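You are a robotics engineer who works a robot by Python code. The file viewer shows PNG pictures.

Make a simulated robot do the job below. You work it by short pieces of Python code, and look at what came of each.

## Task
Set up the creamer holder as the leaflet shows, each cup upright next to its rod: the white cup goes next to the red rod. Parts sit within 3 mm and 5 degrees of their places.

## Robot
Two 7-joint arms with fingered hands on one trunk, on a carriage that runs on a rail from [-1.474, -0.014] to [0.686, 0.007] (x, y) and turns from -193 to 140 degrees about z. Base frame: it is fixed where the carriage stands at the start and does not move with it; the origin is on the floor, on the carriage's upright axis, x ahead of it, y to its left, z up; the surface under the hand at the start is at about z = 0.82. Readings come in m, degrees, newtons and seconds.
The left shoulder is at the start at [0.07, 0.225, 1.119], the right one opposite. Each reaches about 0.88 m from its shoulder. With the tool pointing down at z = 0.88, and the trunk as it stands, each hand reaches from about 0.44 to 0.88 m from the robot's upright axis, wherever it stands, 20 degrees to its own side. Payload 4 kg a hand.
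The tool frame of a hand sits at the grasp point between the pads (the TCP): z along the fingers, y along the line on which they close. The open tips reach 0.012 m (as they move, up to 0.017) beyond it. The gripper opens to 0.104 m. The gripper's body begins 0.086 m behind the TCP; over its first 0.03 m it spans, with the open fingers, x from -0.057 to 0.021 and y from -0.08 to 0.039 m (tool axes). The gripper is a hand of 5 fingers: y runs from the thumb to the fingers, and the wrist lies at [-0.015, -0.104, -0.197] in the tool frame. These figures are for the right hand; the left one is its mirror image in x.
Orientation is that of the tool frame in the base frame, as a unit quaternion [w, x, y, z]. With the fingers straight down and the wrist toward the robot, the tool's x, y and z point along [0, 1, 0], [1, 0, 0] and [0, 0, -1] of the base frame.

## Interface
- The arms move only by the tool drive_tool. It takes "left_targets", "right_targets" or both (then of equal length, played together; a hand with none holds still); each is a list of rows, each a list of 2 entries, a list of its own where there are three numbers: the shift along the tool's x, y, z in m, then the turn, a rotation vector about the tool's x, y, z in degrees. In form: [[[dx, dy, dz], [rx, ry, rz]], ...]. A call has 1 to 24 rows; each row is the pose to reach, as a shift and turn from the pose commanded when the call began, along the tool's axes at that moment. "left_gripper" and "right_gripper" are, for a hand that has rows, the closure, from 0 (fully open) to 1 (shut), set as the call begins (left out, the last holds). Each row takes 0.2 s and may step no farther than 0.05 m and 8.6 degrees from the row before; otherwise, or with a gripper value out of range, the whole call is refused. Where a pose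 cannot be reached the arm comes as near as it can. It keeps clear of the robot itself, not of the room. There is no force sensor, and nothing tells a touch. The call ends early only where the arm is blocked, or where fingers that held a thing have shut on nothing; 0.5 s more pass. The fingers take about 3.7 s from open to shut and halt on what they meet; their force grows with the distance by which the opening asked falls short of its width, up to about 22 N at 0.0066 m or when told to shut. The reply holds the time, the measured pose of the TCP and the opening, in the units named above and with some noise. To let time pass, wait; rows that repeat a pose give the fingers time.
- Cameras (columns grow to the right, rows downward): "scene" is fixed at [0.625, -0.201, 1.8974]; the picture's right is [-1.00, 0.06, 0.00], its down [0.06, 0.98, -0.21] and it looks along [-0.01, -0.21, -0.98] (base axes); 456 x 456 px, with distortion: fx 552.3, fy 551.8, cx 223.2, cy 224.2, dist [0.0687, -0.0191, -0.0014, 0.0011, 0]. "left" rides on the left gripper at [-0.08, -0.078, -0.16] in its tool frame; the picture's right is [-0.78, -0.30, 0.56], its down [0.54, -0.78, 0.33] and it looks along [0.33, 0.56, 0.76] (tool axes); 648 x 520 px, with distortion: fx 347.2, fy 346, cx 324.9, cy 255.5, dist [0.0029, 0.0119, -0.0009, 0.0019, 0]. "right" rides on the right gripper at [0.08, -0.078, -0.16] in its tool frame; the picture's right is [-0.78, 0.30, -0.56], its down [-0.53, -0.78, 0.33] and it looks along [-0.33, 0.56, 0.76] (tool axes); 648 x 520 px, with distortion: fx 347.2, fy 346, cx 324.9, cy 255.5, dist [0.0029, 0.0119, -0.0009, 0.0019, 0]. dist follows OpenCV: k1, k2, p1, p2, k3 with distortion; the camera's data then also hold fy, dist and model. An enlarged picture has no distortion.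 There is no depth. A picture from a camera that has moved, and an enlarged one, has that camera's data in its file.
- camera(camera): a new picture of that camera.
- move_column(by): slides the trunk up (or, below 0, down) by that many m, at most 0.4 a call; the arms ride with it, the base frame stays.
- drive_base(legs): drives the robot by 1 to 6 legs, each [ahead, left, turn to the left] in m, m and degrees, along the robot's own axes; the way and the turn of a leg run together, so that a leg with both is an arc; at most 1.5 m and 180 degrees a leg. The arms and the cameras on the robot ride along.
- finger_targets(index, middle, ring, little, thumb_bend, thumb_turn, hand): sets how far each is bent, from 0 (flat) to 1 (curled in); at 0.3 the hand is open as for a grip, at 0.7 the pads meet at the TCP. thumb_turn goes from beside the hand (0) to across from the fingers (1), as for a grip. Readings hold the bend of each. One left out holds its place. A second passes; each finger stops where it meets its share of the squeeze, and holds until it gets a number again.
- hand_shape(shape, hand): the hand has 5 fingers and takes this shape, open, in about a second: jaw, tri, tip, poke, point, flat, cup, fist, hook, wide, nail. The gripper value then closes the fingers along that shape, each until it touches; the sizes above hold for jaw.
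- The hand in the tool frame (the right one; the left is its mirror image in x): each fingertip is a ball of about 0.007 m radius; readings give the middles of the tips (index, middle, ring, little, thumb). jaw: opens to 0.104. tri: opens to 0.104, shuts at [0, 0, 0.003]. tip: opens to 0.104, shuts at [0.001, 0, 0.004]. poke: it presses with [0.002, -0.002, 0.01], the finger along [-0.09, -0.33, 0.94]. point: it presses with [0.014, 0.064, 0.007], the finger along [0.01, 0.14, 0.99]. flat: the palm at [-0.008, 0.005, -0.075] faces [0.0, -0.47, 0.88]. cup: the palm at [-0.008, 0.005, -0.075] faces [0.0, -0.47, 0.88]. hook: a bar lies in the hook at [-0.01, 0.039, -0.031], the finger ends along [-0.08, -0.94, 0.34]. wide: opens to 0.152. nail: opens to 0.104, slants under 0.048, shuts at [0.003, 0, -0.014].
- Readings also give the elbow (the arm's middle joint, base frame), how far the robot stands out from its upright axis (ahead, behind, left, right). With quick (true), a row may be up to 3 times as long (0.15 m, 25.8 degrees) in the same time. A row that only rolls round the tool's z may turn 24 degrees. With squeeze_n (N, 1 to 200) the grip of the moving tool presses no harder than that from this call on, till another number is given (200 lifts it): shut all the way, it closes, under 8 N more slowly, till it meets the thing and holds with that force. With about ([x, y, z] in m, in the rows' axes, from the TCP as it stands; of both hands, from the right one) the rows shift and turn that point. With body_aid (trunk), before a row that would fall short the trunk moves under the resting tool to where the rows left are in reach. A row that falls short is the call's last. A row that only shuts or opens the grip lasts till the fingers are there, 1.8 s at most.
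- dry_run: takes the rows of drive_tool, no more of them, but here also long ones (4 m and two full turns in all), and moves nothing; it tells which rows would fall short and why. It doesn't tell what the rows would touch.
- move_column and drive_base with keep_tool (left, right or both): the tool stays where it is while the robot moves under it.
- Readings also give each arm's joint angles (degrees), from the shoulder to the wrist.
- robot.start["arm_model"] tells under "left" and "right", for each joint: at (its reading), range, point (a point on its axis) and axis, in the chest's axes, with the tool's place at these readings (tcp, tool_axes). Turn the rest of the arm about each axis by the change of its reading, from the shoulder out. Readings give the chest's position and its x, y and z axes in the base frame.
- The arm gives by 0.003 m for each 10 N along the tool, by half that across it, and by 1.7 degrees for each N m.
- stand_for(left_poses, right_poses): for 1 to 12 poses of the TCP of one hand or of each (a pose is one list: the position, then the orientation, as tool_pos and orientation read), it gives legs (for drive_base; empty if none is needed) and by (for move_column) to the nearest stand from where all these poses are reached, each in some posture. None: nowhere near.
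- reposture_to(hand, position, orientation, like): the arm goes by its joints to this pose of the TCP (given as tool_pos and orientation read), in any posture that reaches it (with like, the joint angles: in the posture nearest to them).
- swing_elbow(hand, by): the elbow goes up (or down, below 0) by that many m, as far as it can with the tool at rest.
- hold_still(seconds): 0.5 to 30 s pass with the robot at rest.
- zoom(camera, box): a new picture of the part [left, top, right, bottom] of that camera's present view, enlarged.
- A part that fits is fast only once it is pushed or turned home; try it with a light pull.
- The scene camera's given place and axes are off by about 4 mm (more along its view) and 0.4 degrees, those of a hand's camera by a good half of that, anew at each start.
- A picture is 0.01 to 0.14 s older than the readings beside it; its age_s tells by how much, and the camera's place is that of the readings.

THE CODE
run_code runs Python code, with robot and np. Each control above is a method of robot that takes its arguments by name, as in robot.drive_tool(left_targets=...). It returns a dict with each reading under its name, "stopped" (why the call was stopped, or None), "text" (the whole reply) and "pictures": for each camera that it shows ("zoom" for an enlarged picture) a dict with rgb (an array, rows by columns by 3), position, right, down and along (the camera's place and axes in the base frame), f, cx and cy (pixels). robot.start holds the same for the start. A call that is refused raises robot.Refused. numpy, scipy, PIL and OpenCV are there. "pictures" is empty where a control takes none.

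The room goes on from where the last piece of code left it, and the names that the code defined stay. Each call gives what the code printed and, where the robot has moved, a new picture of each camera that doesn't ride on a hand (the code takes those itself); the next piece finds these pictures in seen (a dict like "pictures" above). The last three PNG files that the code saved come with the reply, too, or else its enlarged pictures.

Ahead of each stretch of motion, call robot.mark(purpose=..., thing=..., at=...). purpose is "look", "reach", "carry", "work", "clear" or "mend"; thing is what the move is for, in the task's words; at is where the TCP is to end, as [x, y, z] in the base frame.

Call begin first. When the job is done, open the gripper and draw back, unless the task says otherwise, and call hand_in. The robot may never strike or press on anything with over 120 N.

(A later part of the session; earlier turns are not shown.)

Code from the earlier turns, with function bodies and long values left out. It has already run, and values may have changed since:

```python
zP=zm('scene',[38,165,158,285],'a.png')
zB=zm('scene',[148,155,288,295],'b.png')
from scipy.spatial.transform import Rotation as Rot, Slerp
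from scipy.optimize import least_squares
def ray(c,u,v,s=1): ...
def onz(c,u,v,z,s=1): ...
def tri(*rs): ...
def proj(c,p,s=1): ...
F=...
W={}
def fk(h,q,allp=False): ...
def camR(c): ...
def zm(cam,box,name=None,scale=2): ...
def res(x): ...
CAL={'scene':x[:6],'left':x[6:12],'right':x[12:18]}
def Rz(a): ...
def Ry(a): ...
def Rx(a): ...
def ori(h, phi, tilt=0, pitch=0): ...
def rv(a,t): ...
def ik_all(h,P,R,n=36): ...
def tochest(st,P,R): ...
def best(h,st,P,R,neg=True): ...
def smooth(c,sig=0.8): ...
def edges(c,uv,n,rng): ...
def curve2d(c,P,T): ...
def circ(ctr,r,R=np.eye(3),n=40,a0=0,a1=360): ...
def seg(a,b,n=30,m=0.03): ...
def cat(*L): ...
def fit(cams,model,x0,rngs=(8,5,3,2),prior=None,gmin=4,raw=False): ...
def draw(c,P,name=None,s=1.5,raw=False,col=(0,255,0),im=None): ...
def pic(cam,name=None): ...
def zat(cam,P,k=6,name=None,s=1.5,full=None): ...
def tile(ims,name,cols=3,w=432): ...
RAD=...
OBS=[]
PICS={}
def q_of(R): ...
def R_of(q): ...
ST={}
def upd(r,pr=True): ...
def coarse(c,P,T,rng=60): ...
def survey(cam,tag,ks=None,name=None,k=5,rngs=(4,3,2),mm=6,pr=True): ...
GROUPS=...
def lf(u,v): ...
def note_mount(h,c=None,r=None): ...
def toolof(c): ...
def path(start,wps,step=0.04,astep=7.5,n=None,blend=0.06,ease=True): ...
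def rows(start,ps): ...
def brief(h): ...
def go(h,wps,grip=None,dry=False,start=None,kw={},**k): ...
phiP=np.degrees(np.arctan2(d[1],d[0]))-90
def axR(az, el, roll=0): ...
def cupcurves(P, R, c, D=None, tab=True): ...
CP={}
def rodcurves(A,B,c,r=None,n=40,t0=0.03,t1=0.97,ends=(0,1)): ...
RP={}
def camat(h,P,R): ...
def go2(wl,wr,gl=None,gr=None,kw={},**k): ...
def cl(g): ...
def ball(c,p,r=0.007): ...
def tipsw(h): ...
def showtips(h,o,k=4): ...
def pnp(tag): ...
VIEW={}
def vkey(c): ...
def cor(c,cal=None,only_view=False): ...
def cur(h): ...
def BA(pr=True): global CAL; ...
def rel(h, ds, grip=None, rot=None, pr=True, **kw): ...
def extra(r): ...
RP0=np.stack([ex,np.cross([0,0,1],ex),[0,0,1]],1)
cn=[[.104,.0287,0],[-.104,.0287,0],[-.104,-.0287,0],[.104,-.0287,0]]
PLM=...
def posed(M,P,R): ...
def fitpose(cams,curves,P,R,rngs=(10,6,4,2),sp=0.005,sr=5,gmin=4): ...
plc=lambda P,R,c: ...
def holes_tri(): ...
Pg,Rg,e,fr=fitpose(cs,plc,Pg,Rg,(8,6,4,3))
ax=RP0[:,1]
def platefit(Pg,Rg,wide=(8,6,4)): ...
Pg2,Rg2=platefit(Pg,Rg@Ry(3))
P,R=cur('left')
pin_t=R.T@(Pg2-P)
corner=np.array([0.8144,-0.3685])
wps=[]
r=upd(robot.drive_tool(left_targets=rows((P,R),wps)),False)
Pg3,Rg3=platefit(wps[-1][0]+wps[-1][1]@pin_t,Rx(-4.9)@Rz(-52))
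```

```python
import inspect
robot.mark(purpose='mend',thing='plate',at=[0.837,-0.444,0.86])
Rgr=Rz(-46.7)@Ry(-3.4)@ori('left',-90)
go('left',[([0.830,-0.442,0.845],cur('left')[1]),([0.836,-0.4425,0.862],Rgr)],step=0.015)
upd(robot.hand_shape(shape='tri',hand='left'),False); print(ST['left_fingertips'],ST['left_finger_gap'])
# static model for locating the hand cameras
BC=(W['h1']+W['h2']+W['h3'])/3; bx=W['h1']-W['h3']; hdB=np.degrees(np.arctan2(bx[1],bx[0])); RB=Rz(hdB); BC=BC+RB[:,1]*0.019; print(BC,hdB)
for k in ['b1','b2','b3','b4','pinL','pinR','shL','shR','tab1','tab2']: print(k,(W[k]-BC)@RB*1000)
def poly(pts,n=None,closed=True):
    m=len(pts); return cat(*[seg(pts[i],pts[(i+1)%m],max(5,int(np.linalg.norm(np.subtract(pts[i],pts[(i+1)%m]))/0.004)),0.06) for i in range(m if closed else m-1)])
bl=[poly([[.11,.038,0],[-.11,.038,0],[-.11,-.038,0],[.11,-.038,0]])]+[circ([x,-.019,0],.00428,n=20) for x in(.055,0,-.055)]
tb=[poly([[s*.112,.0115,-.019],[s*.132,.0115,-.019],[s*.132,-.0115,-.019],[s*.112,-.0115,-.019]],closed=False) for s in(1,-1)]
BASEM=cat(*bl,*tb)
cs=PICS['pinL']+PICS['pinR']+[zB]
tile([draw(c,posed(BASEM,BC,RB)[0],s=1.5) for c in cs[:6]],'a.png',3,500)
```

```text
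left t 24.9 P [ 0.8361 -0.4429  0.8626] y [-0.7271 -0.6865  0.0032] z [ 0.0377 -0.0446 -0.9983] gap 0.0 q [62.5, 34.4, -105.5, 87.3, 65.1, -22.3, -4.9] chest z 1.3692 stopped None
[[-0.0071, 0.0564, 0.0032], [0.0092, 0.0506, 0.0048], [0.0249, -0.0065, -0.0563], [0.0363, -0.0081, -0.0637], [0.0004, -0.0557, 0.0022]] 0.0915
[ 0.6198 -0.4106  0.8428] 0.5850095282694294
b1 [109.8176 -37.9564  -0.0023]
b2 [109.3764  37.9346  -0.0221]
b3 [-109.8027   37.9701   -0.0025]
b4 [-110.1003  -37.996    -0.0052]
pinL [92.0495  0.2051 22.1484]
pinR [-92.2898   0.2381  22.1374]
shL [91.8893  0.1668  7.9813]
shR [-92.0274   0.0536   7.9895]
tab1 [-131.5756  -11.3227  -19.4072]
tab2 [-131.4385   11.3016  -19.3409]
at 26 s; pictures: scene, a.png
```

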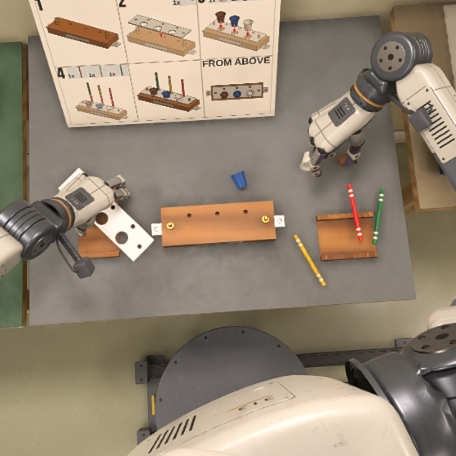

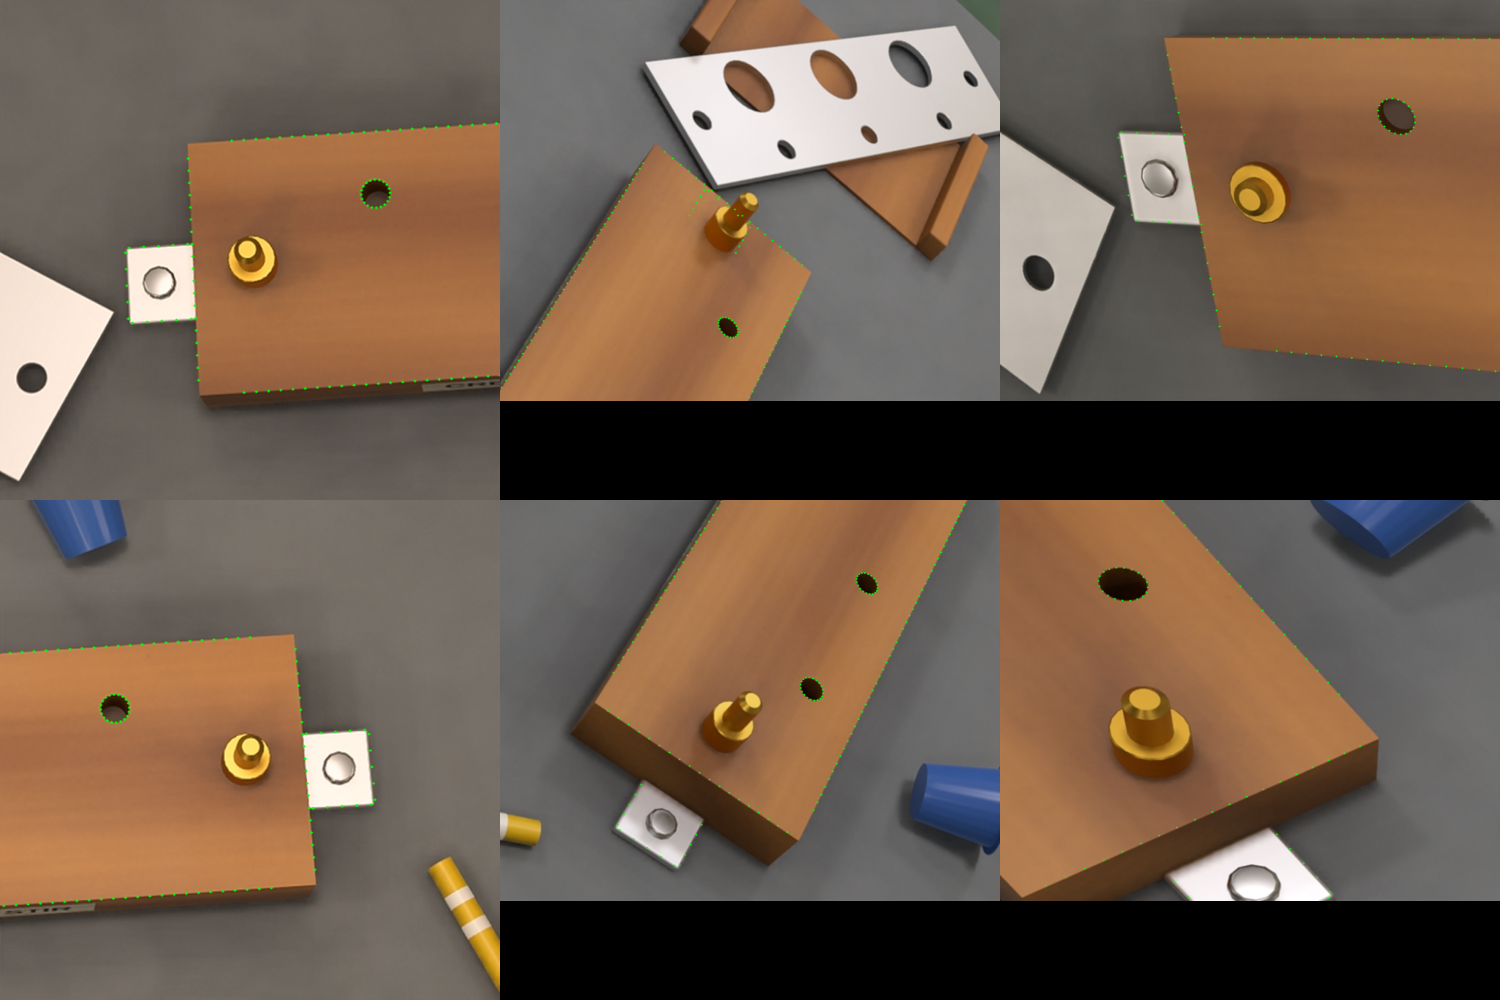

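```python
def BA(pr=True,zp=0.8418):
    global CAL,BC,RB,hdB
    ob=[(t,k,c,uv,0.0001) for t,k,c,uv in OBS]
    for k,v in F.items():
        if k in RAD: continue
        for c,u,v_,s in v: ob.append((c['cam'][0]+'0',k,{a:b for a,b in c.items() if a not in('rgb','_sm')},(np.array([u,v_])+.5)/s-.5,0.0004))
    keys=sorted({o[1] for o in ob}); tags=sorted({vkey(o[2]) for o in ob}); cams=['scene','left','right']
    ki=np.array([keys.index(o[1]) for o in ob]); ti=np.array([tags.index(vkey(o[2])) for o in ob]); ci=np.array([cams.index(o[2]['cam']) for o in ob])
    Rs=np.array([camR(o[2]) for o in ob]); Ps=np.array([o[2]['position'] for o in ob]); sg=np.array([o[4] for o in ob])
    xy=np.array([[(o[3][0]-o[2]['cx'])/o[2]['f'],(o[3][1]-o[2]['cy'])/o[2].get('fy',o[2]['f'])] for o in ob]); nk=len(keys)
    sv=np.array([[1e-5]*6 if t[0]=='scene' else [.0005]*3+[np.radians(.13)]*3 for t in tags])
    def res(x,raw=False):
        cal=x[:18].reshape(3,6); P=x[18:18+3*nk].reshape(-1,3); dt=x[18+3*nk:].reshape(-1,6); y=cal[ci]+dt[ti]
        q=np.einsum('nji,nj->ni',Rs,P[ki]-Ps)-y[:,:3]
        q=np.einsum('nji,nj->ni',Rot.from_rotvec(y[:,3:]).as_matrix(),q)
        e=(q[:,:2]-xy*q[:,2:])
        if raw: return e
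        r=[(e/sg[:,None]).ravel(),(dt/sv).ravel(),cal[0,:3]/[.004,.004,.007],cal[0,3:]/np.radians(.4),(cal[1:,:3]/[.002,.002,.003]).ravel(),cal[1:,3:].ravel()/np.radians(.22),[(P[keys.index('h2'),2]-zp)/0.0003]]
        for g in GROUPS:
            z=np.array([P[keys.index(k),2] for k in g if k in keys]); r.append((z-z.mean())/0.0001)
        return np.concatenate(r)
    x0=np.concatenate([CAL[c] for c in cams]+[W[k] for k in keys]+[VIEW.get(t,np.zeros(6)) for t in tags])
    s=least_squares(res,x0,loss='soft_l1',f_scale=3,x_scale=1e-3); x=s.x
    CAL={c:x[6*i:6*i+6] for i,c in enumerate(cams)}
    for i,c in enumerate(cams): print(c,CAL[c][:3]*1000,np.degrees(CAL[c][3:]))
    dt=x[18+3*nk:].reshape(-1,6)
    for i,t in enumerate(tags): VIEW[t]=dt[i]
    for i,k in enumerate(keys): W[k]=x[18+3*i:21+3*i]
    BC=(W['h1']+W['h2']+W['h3'])/3; bx=W['h1']-W['h3']; hdB=np.degrees(np.arctan2(bx[1],bx[0])); RB=Rz(hdB); BC=BC+RB[:,1]*0.019; print(BC,hdB)
BA(False)
def refit_parts():
    for k in ['yel','red','grn']:
        m=lambda x,c: rodcurves(x[:3],x[3:6],c,x[6])
        x,e,fr=fit(PICS[k],m,[*W[k+'_a'],*W[k+'_b'],0.004],(6,4,3,2),gmin=2); RP[k]=(x[:3],x[3:6]); print(k,x,np.linalg.norm(x[:3]-x[3:6]),e,fr)
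    for k in CP:
        P,R,e,fr=fitpose(PICS[k],cupcurves,*CP[k],(8,5,3,2),gmin=2,sr=20); CP[k]=(P,R); print(k,P,R[:,2],R[:,0],e,fr)
refit_parts()
tb=[poly([[s*.112,.0113,-.0193],[s*.1315,.0113,-.0193],[s*.1315,-.0113,-.0193],[s*.112,-.0113,-.0193]],closed=False) for s in(1,-1)]
bl=[poly([[.1099,.038,0],[-.1099,.038,0],[-.1099,-.038,0],[.1099,-.038,0]])]+[circ([x,-.019,0],.00428,n=20) for x in(.055,0,-.055)]
STATIC={'plate':None,'rods':['yel','red','grn']}
def static(c):
    v=(c['position']-BC)@RB; L=[bl[0]]+([tb[0]] if v[0]>.05 else [])+([tb[1]] if v[0]<-.05 else [])
    if STATIC['plate'] is None: L+=bl[1:]
    L=[posed(cat(*L),BC,RB)]
    if STATIC['plate'] is not None: L.append(posed(PLM,*STATIC['plate']))
    for k in STATIC['rods']: L.append(rodcurves(*RP[k],c,0.0039,n=14))
    return cat(*L)
def locate(cam,ctrs=None,k=2.5,name=None,pr=True):
    f=pic(cam); H,Wd=f['rgb'].shape[:2]; key=vkey(f)
    if ctrs is None: ctrs=[BC+RB[:,0]*.075,BC-RB[:,0]*.075]+[(RP[r][0]+RP[r][1])/2 for r in STATIC['rods']]
    cs=[]
    for p in ctrs:
        u,v=proj(f,p)[0]
        if -60<u<Wd+60 and -60<v<H+60 and (p-f['position'])@f['along']>0.05: cs.append(zat(cam,p,k,full=f))
    M=static(cor(f)); dep=(M[0]-f['position'])@f['along']; M=(M[0][dep>0.05],M[1][dep>0.05]); x=VIEW.get(key,np.zeros(6))
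    for rng,use in ((4,[zm(cam,[0,0,Wd,H])]),(5,cs),(3,cs),(2,cs)):
        VIEW[key]=x; obs=[]
        for c in use:
            uv,n=curve2d(cor(c),*M); e,g=edges(c,uv,n,rng); obs.append((e,n,g>3))
        def r(y):
            VIEW[key]=y
            return np.concatenate([((proj(cor(c),M[0])-e)*n).sum(1)[ok] for c,(e,n,ok) in zip(use,obs)]+[y[:3]/0.0007*0.4,y[3:]/np.radians(.15)*0.4]*4)
        s=least_squares(r,x,loss='cauchy',f_scale=max(0.5,rng/4),x_scale=1e-3); x=s.x
    VIEW[key]=x
    if pr: print('locate',cam,np.round(x[:3]*1000,2),np.round(np.degrees(x[3:]),2),'med',round(float(np.median(np.abs(s.fun))),2),'n',len(s.fun)-24)
    if name: tile([draw(c,M[0],s=1) for c in cs],name,2,648)
locate('left',name='b.png'); locate('right',name='c.png')
Pg3,Rg3=platefit(Pg3,Rg3); brief('left')
```

```text
scene [0.892  3.7846 1.8992] [-0.5821  0.1458  0.008 ]
left [0.8191 0.629  4.033 ] [ 0.0395 -0.0982  0.081 ]
right [ 0.7559 -0.6589  0.9471] [-0.0529  0.017  -0.1038]
[ 0.6197 -0.4106  0.8419] 0.5807118250736835
yel [ 0.4698 -0.3811  0.8235  0.4216 -0.2801  0.8235  0.0039] 0.11191010258477992 0.206998923408111 0.8506944444444444
red [ 0.3562 -0.4733  0.8352  0.3453 -0.3622  0.8353  0.0038] 0.11162961865417721 0.35918704592914563 1.0
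grn [ 0.289  -0.4632  0.8225  0.3177 -0.3548  0.8253  0.0039] 0.11217392565646112 0.3037951187901864 1.0
blue [ 0.5759 -0.511   0.8366] [ 0.3101 -0.9191  0.2429] [-0.2351  0.1735  0.9564] 0.3105616335092134 0.9126984126984127
white [ 0.434  -0.5155  0.8363] [0.2051 0.951  0.2315] [ 0.078  -0.2517  0.9647] 0.3266113548826579 0.9788359788359788
brown [ 0.3404 -0.5319  0.8359] [-0.9343 -0.2668  0.2364] [0.1815 0.2148 0.9596] 0.259387593869876 0.9444444444444444
locate left [0.43 0.83 0.16] [-0.12  0.    0.06] med 0.09 n 119
locate right [-0.14 -2.38 -0.65] [-0.24  0.12 -0.17] med 0.29 n 719
[ 0.8382 -0.4433  0.831 ] [-46.8349  -3.6532  -3.4132] 0.3737605407306216 0.6398026315789473
[[ 0.9302 -0.4995  0.836 ]
 [ 0.7882 -0.3481  0.8227]
 [ 0.7462 -0.3871  0.8261]
 [ 0.8883 -0.5385  0.8394]]
left t 25.9 P [ 0.8369 -0.4424  0.8618] y [-0.7275 -0.6861  0.001 ] z [ 0.0398 -0.0436 -0.9983] gap 0.0915 q [62.4, 34.4, -105.5, 87.2, 65.2, -22.3, -5.1] chest z 1.3693 stopped None
at 26 s; pictures: b.png, c.png, a.png
```

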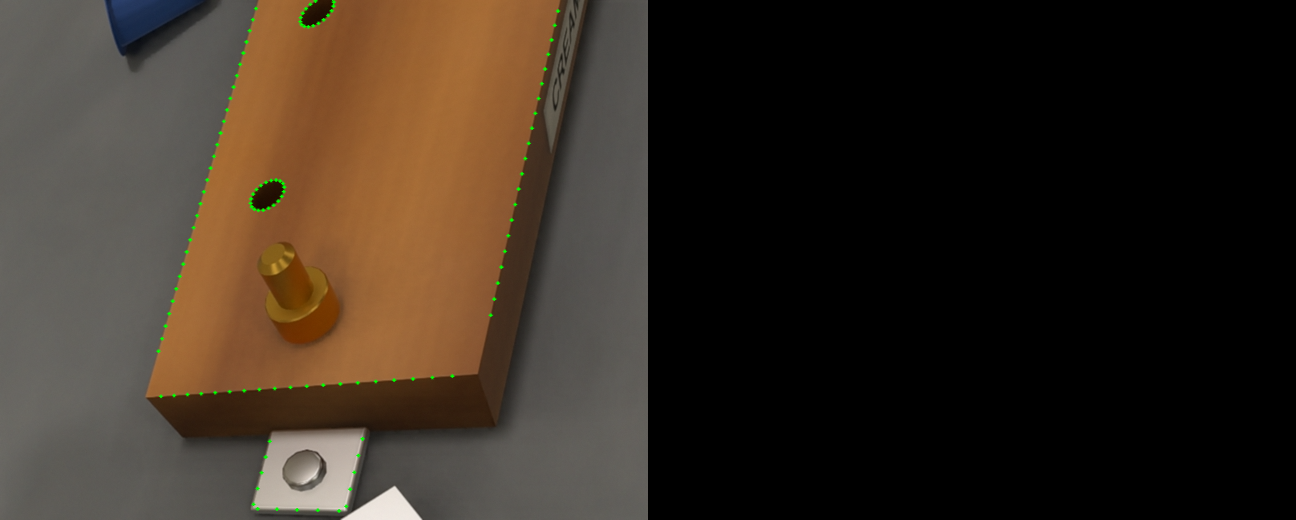

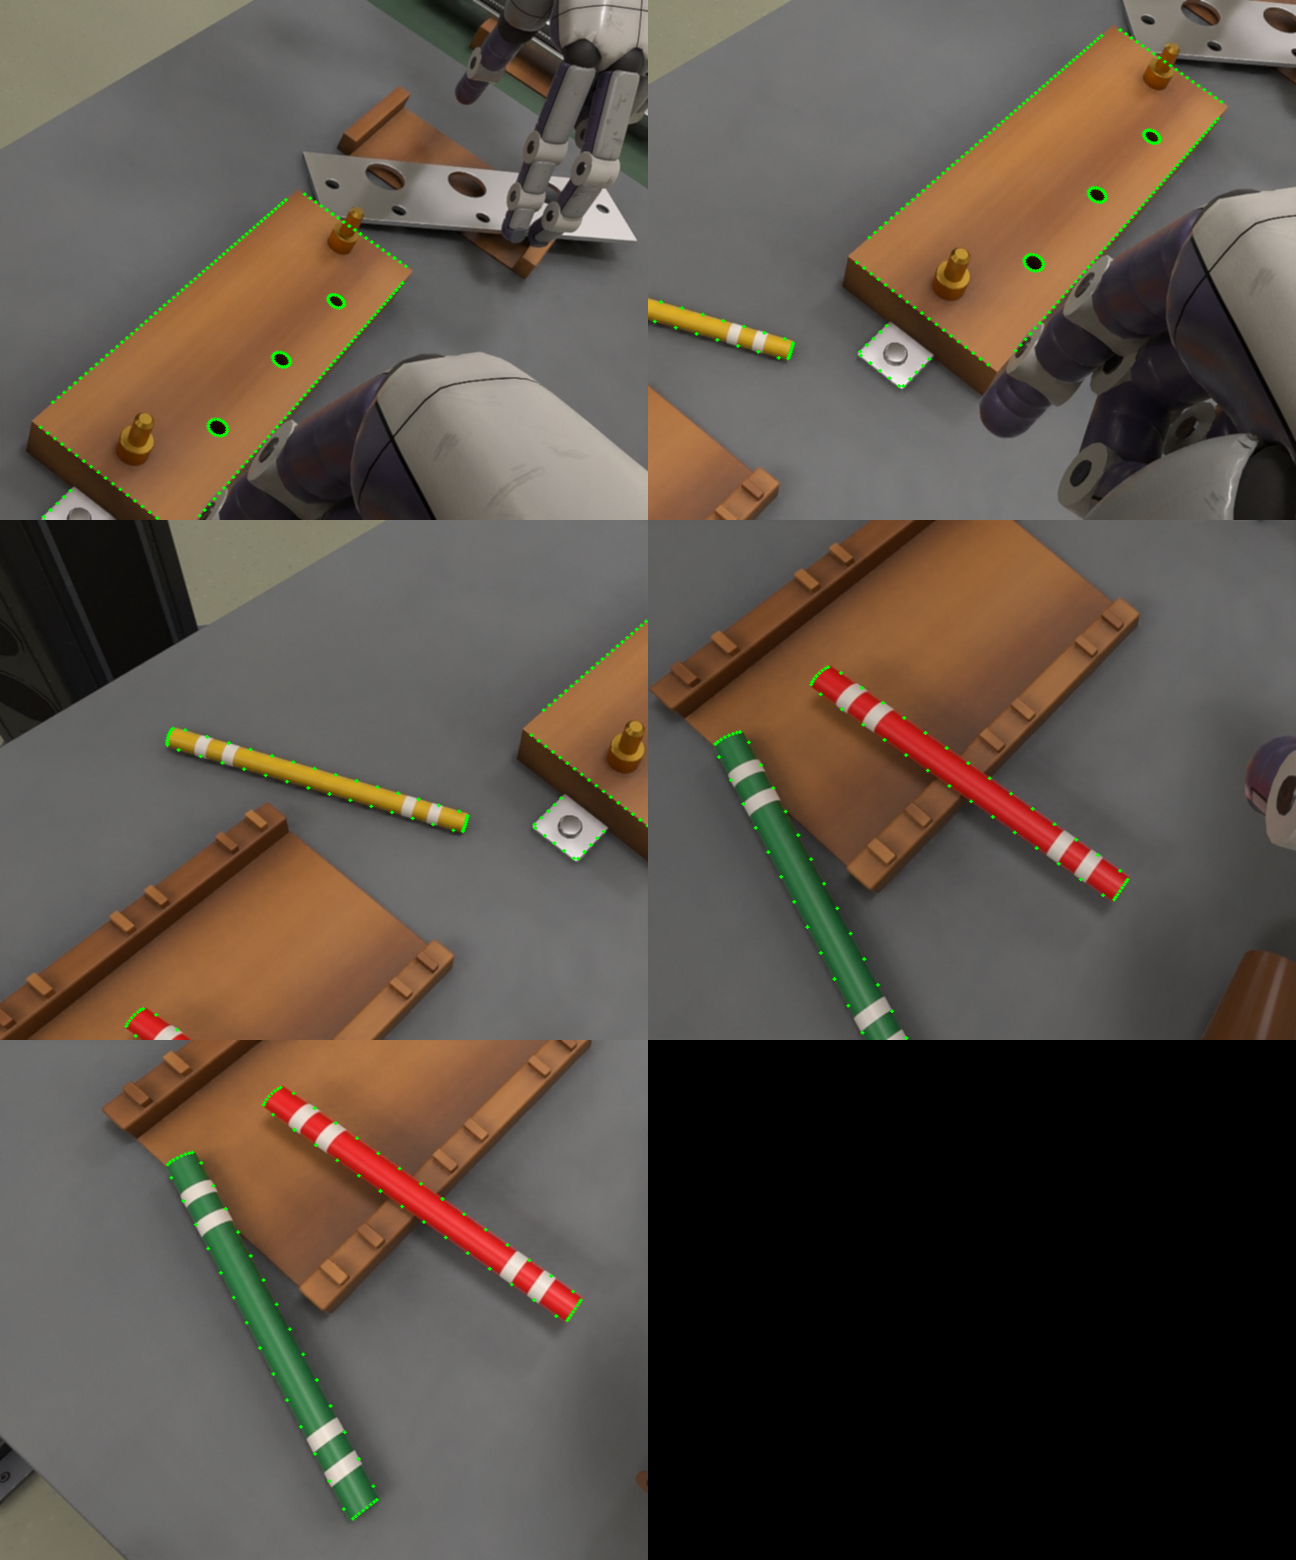

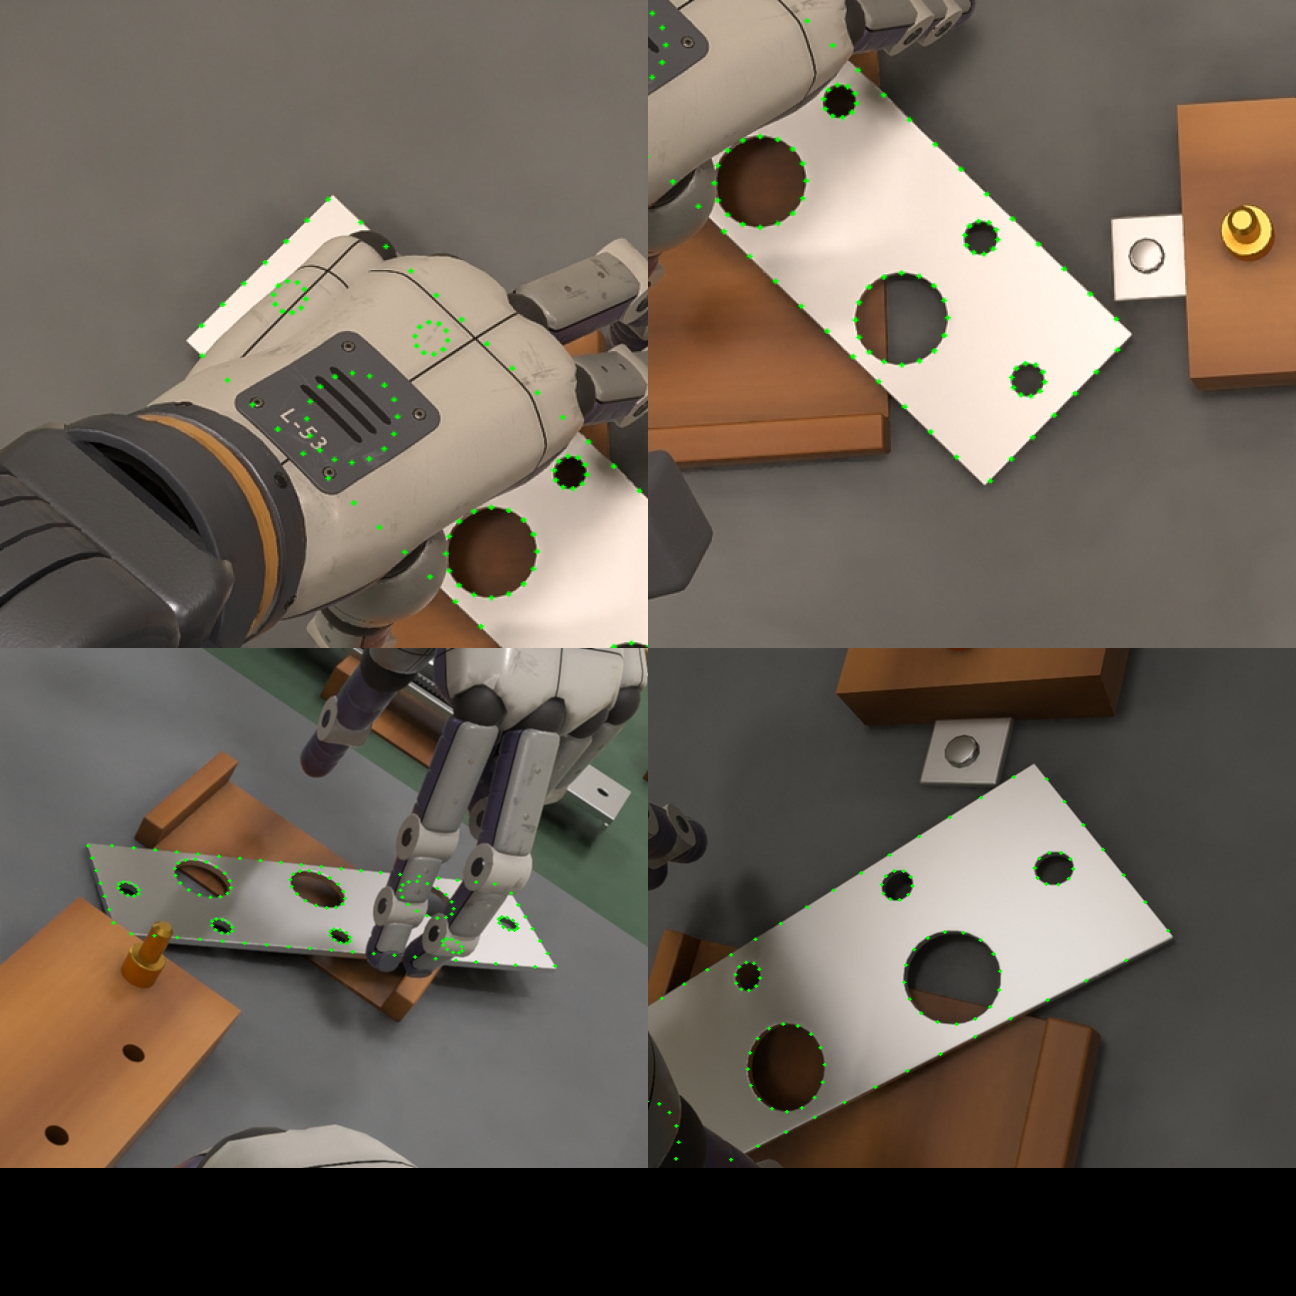

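```python
Rgr=Rz(-46.8)@Ry(-3.65)@Rx(-1.8)@ori('left',-90)
Pgr=Pg3-0.002*Rg3[:,0]; Pgr[2]=0.8335
robot.mark(purpose='reach',thing='plate',at=[float(v) for v in Pgr])
go('left',[(Pgr+[0,0,0.012],Rgr,0.005),(Pgr,Rgr,0.006)],grip=cl(0.067),kw=dict(squeeze_n=12))
locate('left'); t=tipsw('left'); print(t[[0,1,4]]); print((t[[0,1,4]]-Pg3)@Rg3)
showtips('left','right')
```

```text
left t 27.7 P [ 0.8361 -0.4425  0.836 ] y [-0.7266 -0.6864  0.03  ] z [ 0.0194 -0.0641 -0.9978] gap 0.0679 q [59.7, 32.9, -106.3, 82.8, 66.8, -17.5, -8.5] chest z 1.3693 stopped None
locate left [1.13 0.76 0.58] [-0.07  0.02  0.12] med 0.09 n 92
[[ 0.8031 -0.4631  0.8313]
 [ 0.8134 -0.4761  0.8329]
 [ 0.8664 -0.413   0.8304]]
[[-0.0096 -0.0391 -0.0014]
 [ 0.007  -0.0406 -0.001 ]
 [-0.0028  0.0412  0.002 ]]
[[ 0.8031 -0.4631  0.8313]
 [ 0.8664 -0.413   0.8304]]
at 28 s; pictures: scene, a.png, b.png
```

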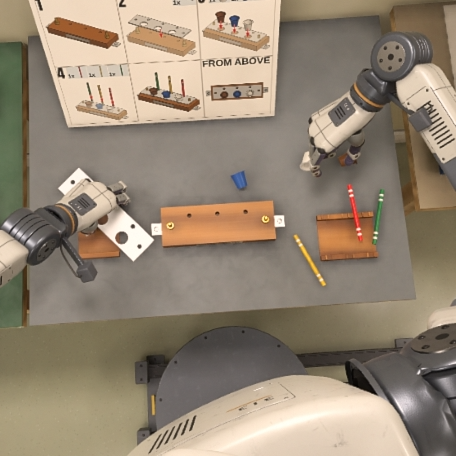

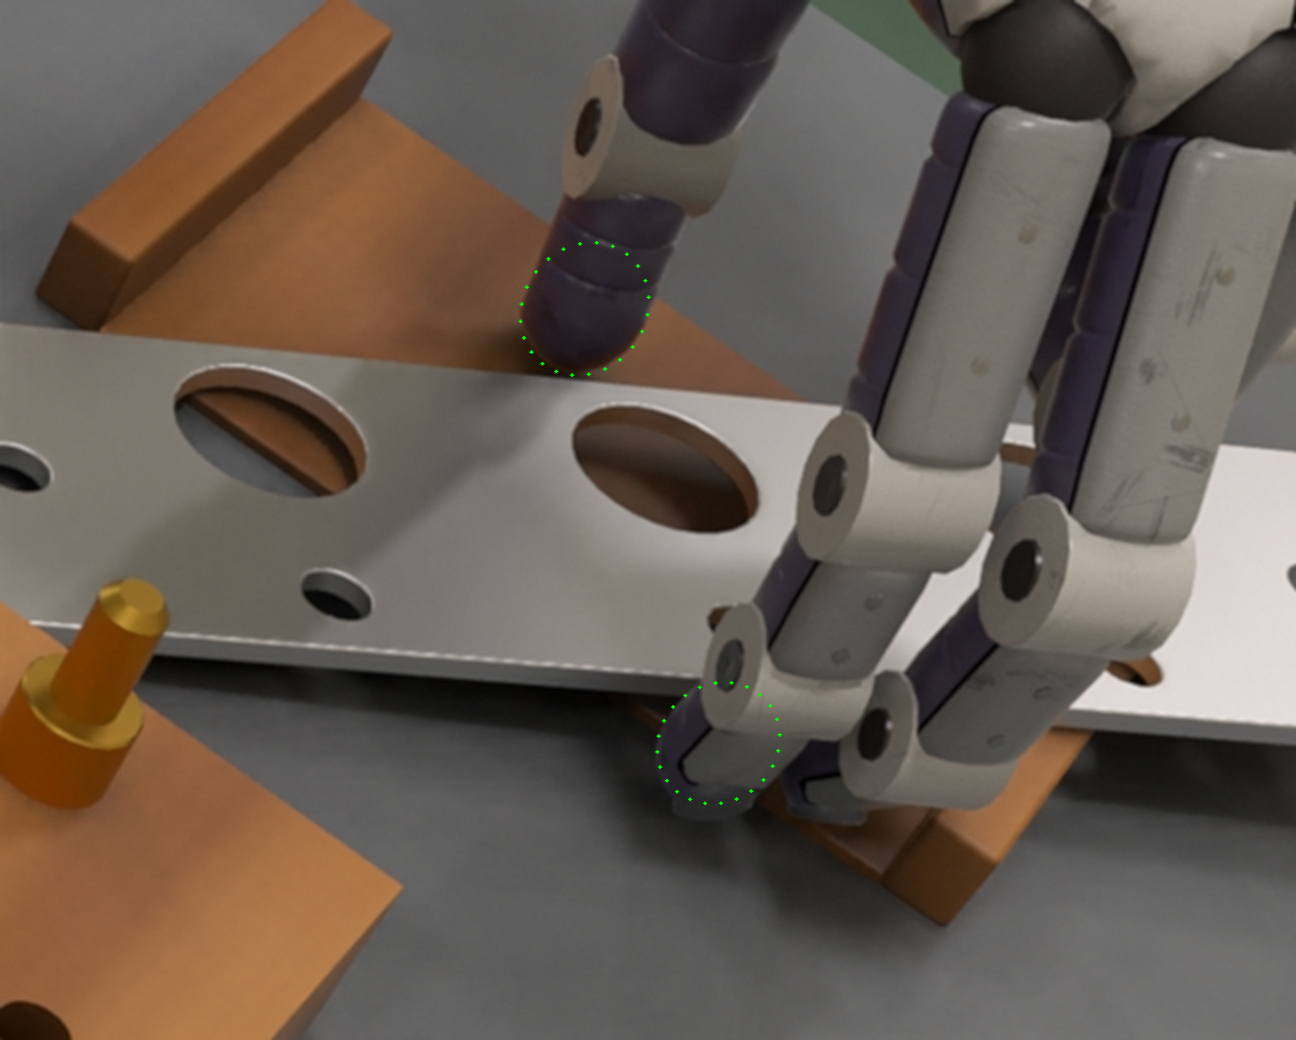

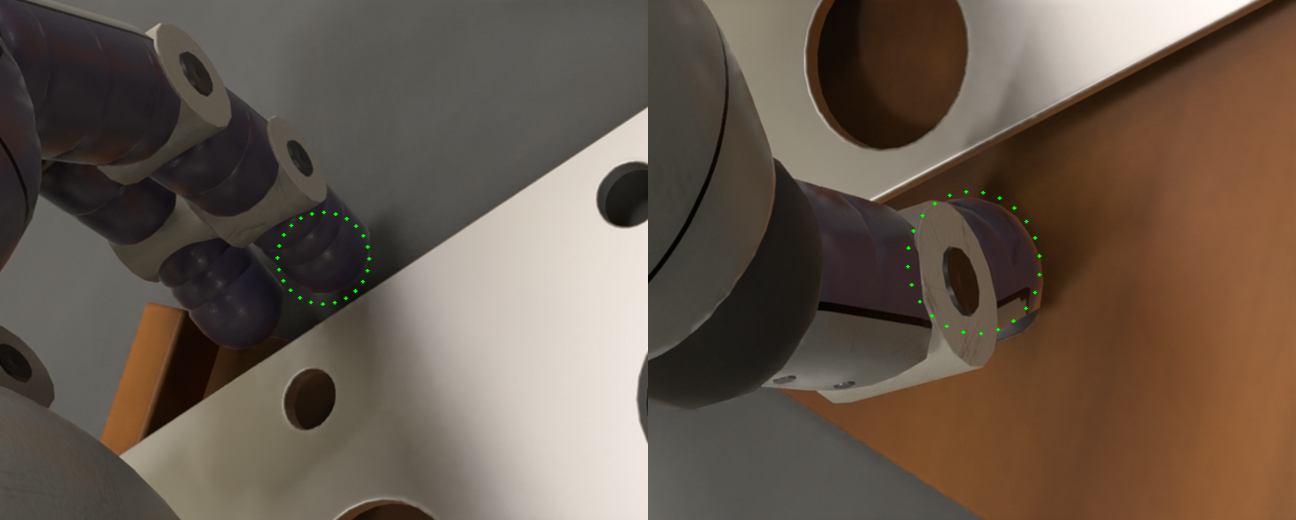

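```python
rel('left',[0.0006*Rg3[:,1]*-1]*3,grip=1,squeeze_n=12)
robot.mark(purpose='carry',thing='plate',at=[0.62,-0.41,0.856])
rel('left',[[0,0,z] for z in (0.004,0.010,0.015)])
locate('left'); locate('right')
Pg4,Rg4=platefit(Pg3+[0,0,0.014],Rg3)
t=tipsw('left'); print((t[[0,1,4]]-Pg4)@Rg4)
```

```text
left t 29.6 P [ 0.8347 -0.4432  0.8387] y [-0.7258 -0.6872  0.0299] z [ 0.0206 -0.0651 -0.9977] gap 0.0424 q [59.9, 32.9, -106.0, 83.1, 66.4, -18.0, -7.9] chest z 1.3686 stopped None
tips [[-0.0094, 0.0285, 0.0049], [0.0093, 0.0283, 0.0046], [-0.0003, -0.0314, 0.0034]]
left t 30.6 P [ 0.8365 -0.442   0.8497] y [-0.7247 -0.6883  0.0314] z [ 0.0187 -0.0653 -0.9977] gap 0.0411 q [60.5, 34.1, -105.4, 85.2, 65.8, -19.1, -7.1] chest z 1.368 stopped None
tips [[-0.0095, 0.027, 0.0035], [0.0088, 0.0268, 0.0039], [-0.0003, -0.0314, 0.0034]]
locate left [0.73 1.09 1.29] [-0.09  0.06  0.13] med 0.1 n 100
locate right [-0.23 -2.55 -0.66] [-0.26  0.12 -0.18] med 0.28 n 719
[ 0.8437 -0.4392  0.8415] [-45.3119  -7.8531  -9.2143] 0.4338611997007036 0.5838815789473685
[[ 0.9368 -0.493   0.8512]
 [ 0.7919 -0.3465  0.8228]
 [ 0.7507 -0.3855  0.8319]
 [ 0.8956 -0.5319  0.8603]]
[[-0.0117 -0.0337 -0.0007]
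 [ 0.0065 -0.0336 -0.0025]
 [-0.0016  0.0241  0.0062]]
at 31 s; pictures: scene, a.png
```

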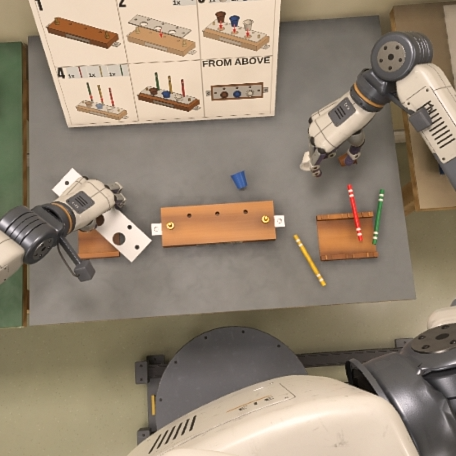

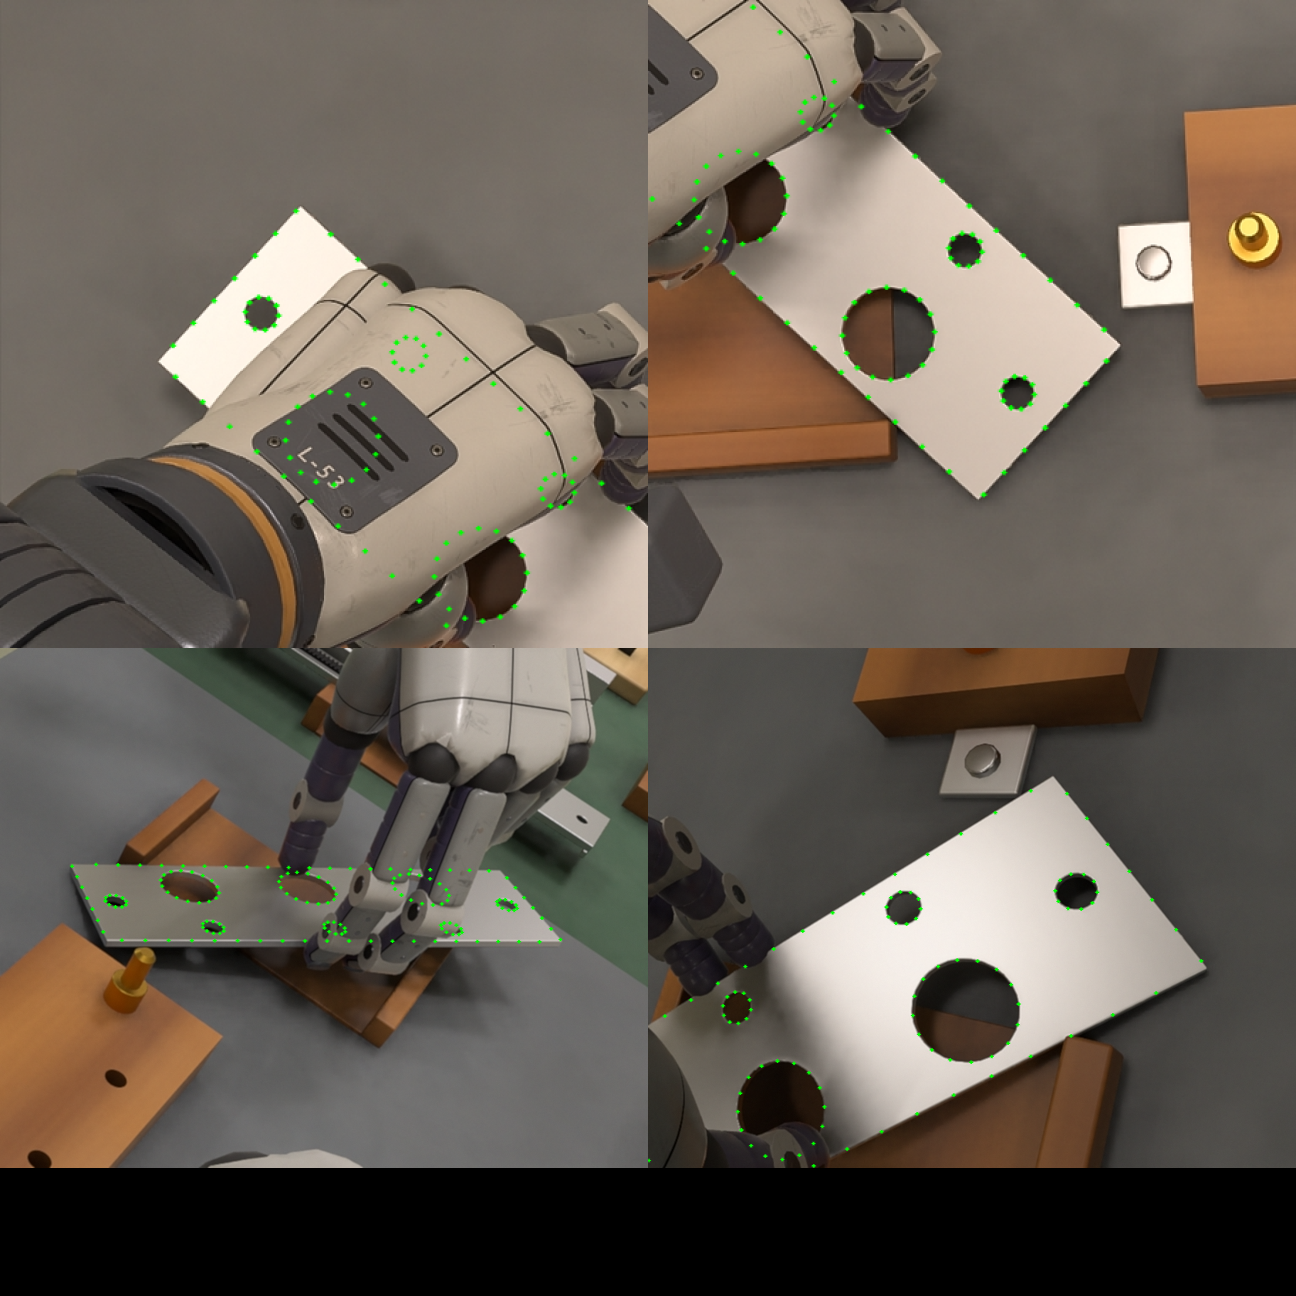

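```python
t=tipsw('left'); print(ST['left_bend'],ST['left_fingertips'])
cs=[zat('right',t[4],12),zat('right',(t[0]+t[1])/2,10),zat('left',t[4],4),zat('left',(t[0]+t[1])/2,4)]
tile([draw(c,np.concatenate([ball(c,t[i])[::2] for i in (0,1,4)]),s=1) for c in cs],'b.png',2,648)
zat('scene',t[4],8,'a.png',2);
```

```text
[0.54, 0.54, 1.0, 1.0, 0.52, 1.0] [[-0.0095, 0.027, 0.0035], [0.0088, 0.0268, 0.0039], [0.0245, -0.0044, -0.0655], [0.0368, -0.0062, -0.0702], [-0.0003, -0.0314, 0.0034]]
at 31 s; pictures: b.png, a.png
```

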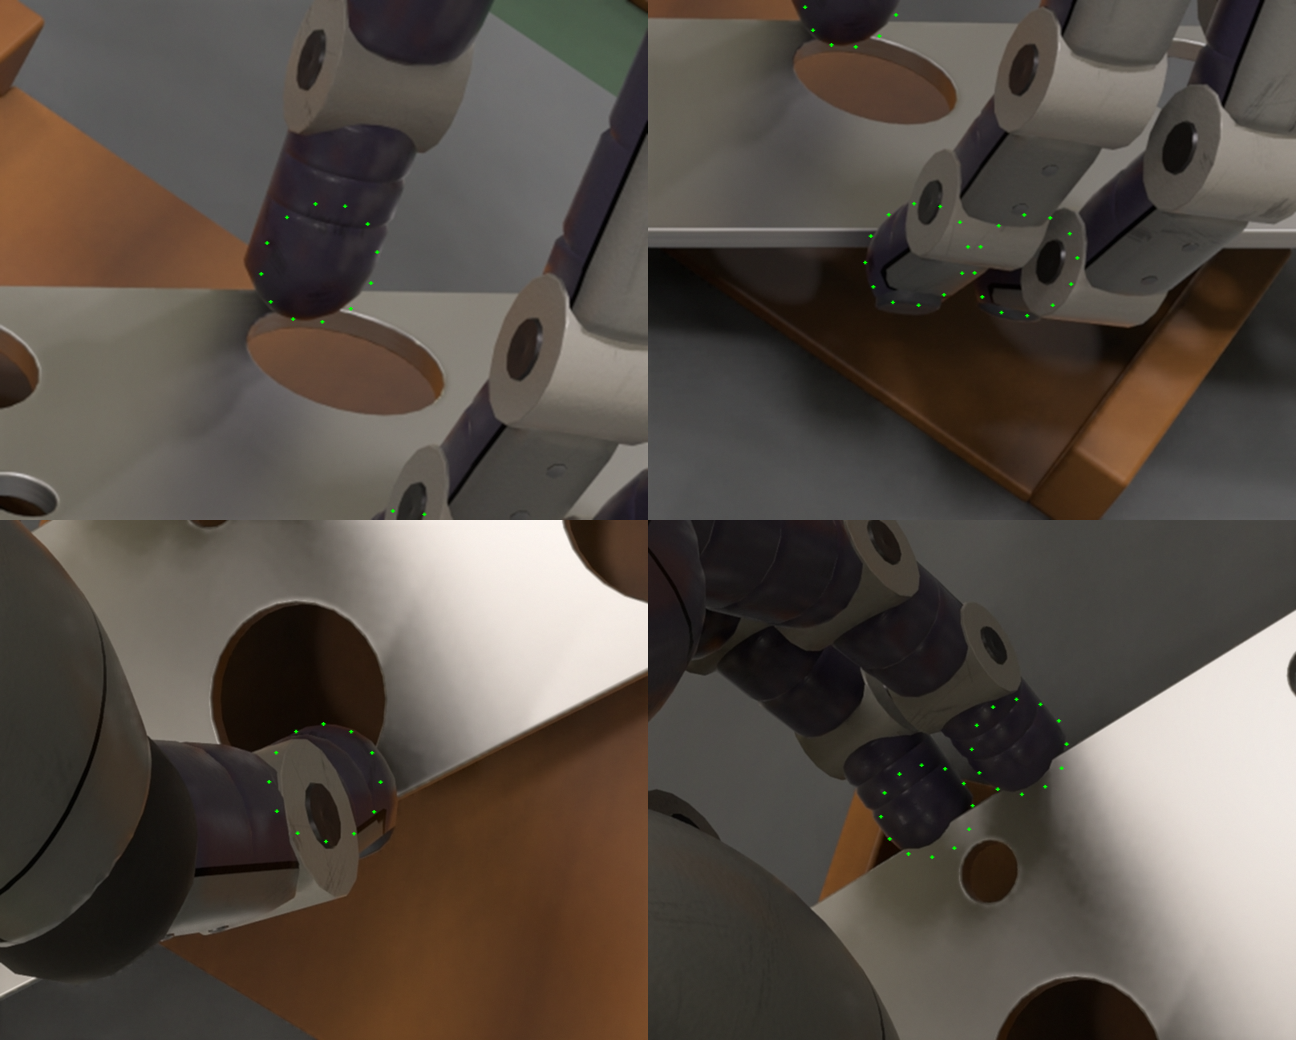

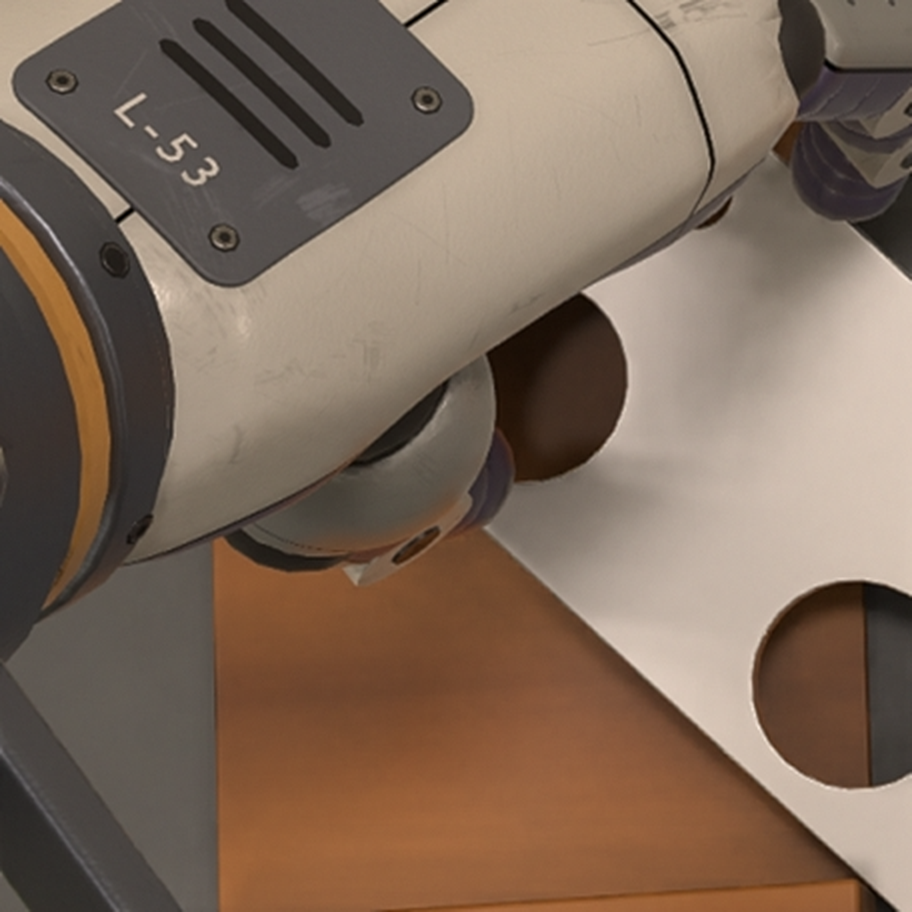

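```python
def carry_to(h,Po,Ro,targets,**k):
    # move the hand so that a held object, now at (Po,Ro), passes the target poses
    P,R=cur(h); pt=R.T@(Po-P); Rt=R.T@Ro; wps=[]
    for tg in targets:
        Rh=tg[1]@Rt.T; wps.append((np.array(tg[0])-Rh@pt,Rh,*tg[2:]))
    return wps
wps=carry_to('left',Pg4,Rg4,[(Pg4-0.002*Rz(-45)[:,1],Rz(-45.3))])
robot.mark(purpose='mend',thing='plate',at=[0.85,-0.432,0.843])
go('left',wps,astep=3.5)
STATIC['rods']=['yel']
locate('left'); locate('right')
try: Pg5,Rg5=platefit(Pg4-0.002*Rz(-45)[:,1],Rz(-45.3)@Ry(-2),wide=(12,8,6,4))
except Exception as e: print(e)
t=tipsw('left'); print((t[[0,1,4]]-Pg5)@Rg5)
```

```text
left t 32.1 P [ 0.8346 -0.4451  0.8478] y [-0.7221 -0.6805 -0.1245] z [ 0.038   0.1407 -0.9893] gap 0.0404 q [64.9, 28.1, -107.8, 77.7, 87.4, -29.4, -18.6] chest z 1.3684 stopped None
locate left [ 0.05 -0.41  0.23] [-0.07 -0.01  0.05] med 0.06 n 103
locate right [ 0.35 -2.75 -0.6 ] [-0.29  0.06 -0.21] med 0.17 n 544
[ 0.8415 -0.4413  0.842 ] [-47.3183   1.6245  -0.199 ] 0.48581711323124654 0.6110197368421053
[[ 0.9331 -0.4982  0.8389]
 [ 0.7921 -0.3454  0.8448]
 [ 0.7499 -0.3843  0.845 ]
 [ 0.8909 -0.5371  0.8391]]
[[-0.0113 -0.0344 -0.0009]
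 [ 0.007  -0.0338 -0.0021]
 [-0.0015  0.0259  0.0069]]
at 32 s; pictures: scene, a.png
```

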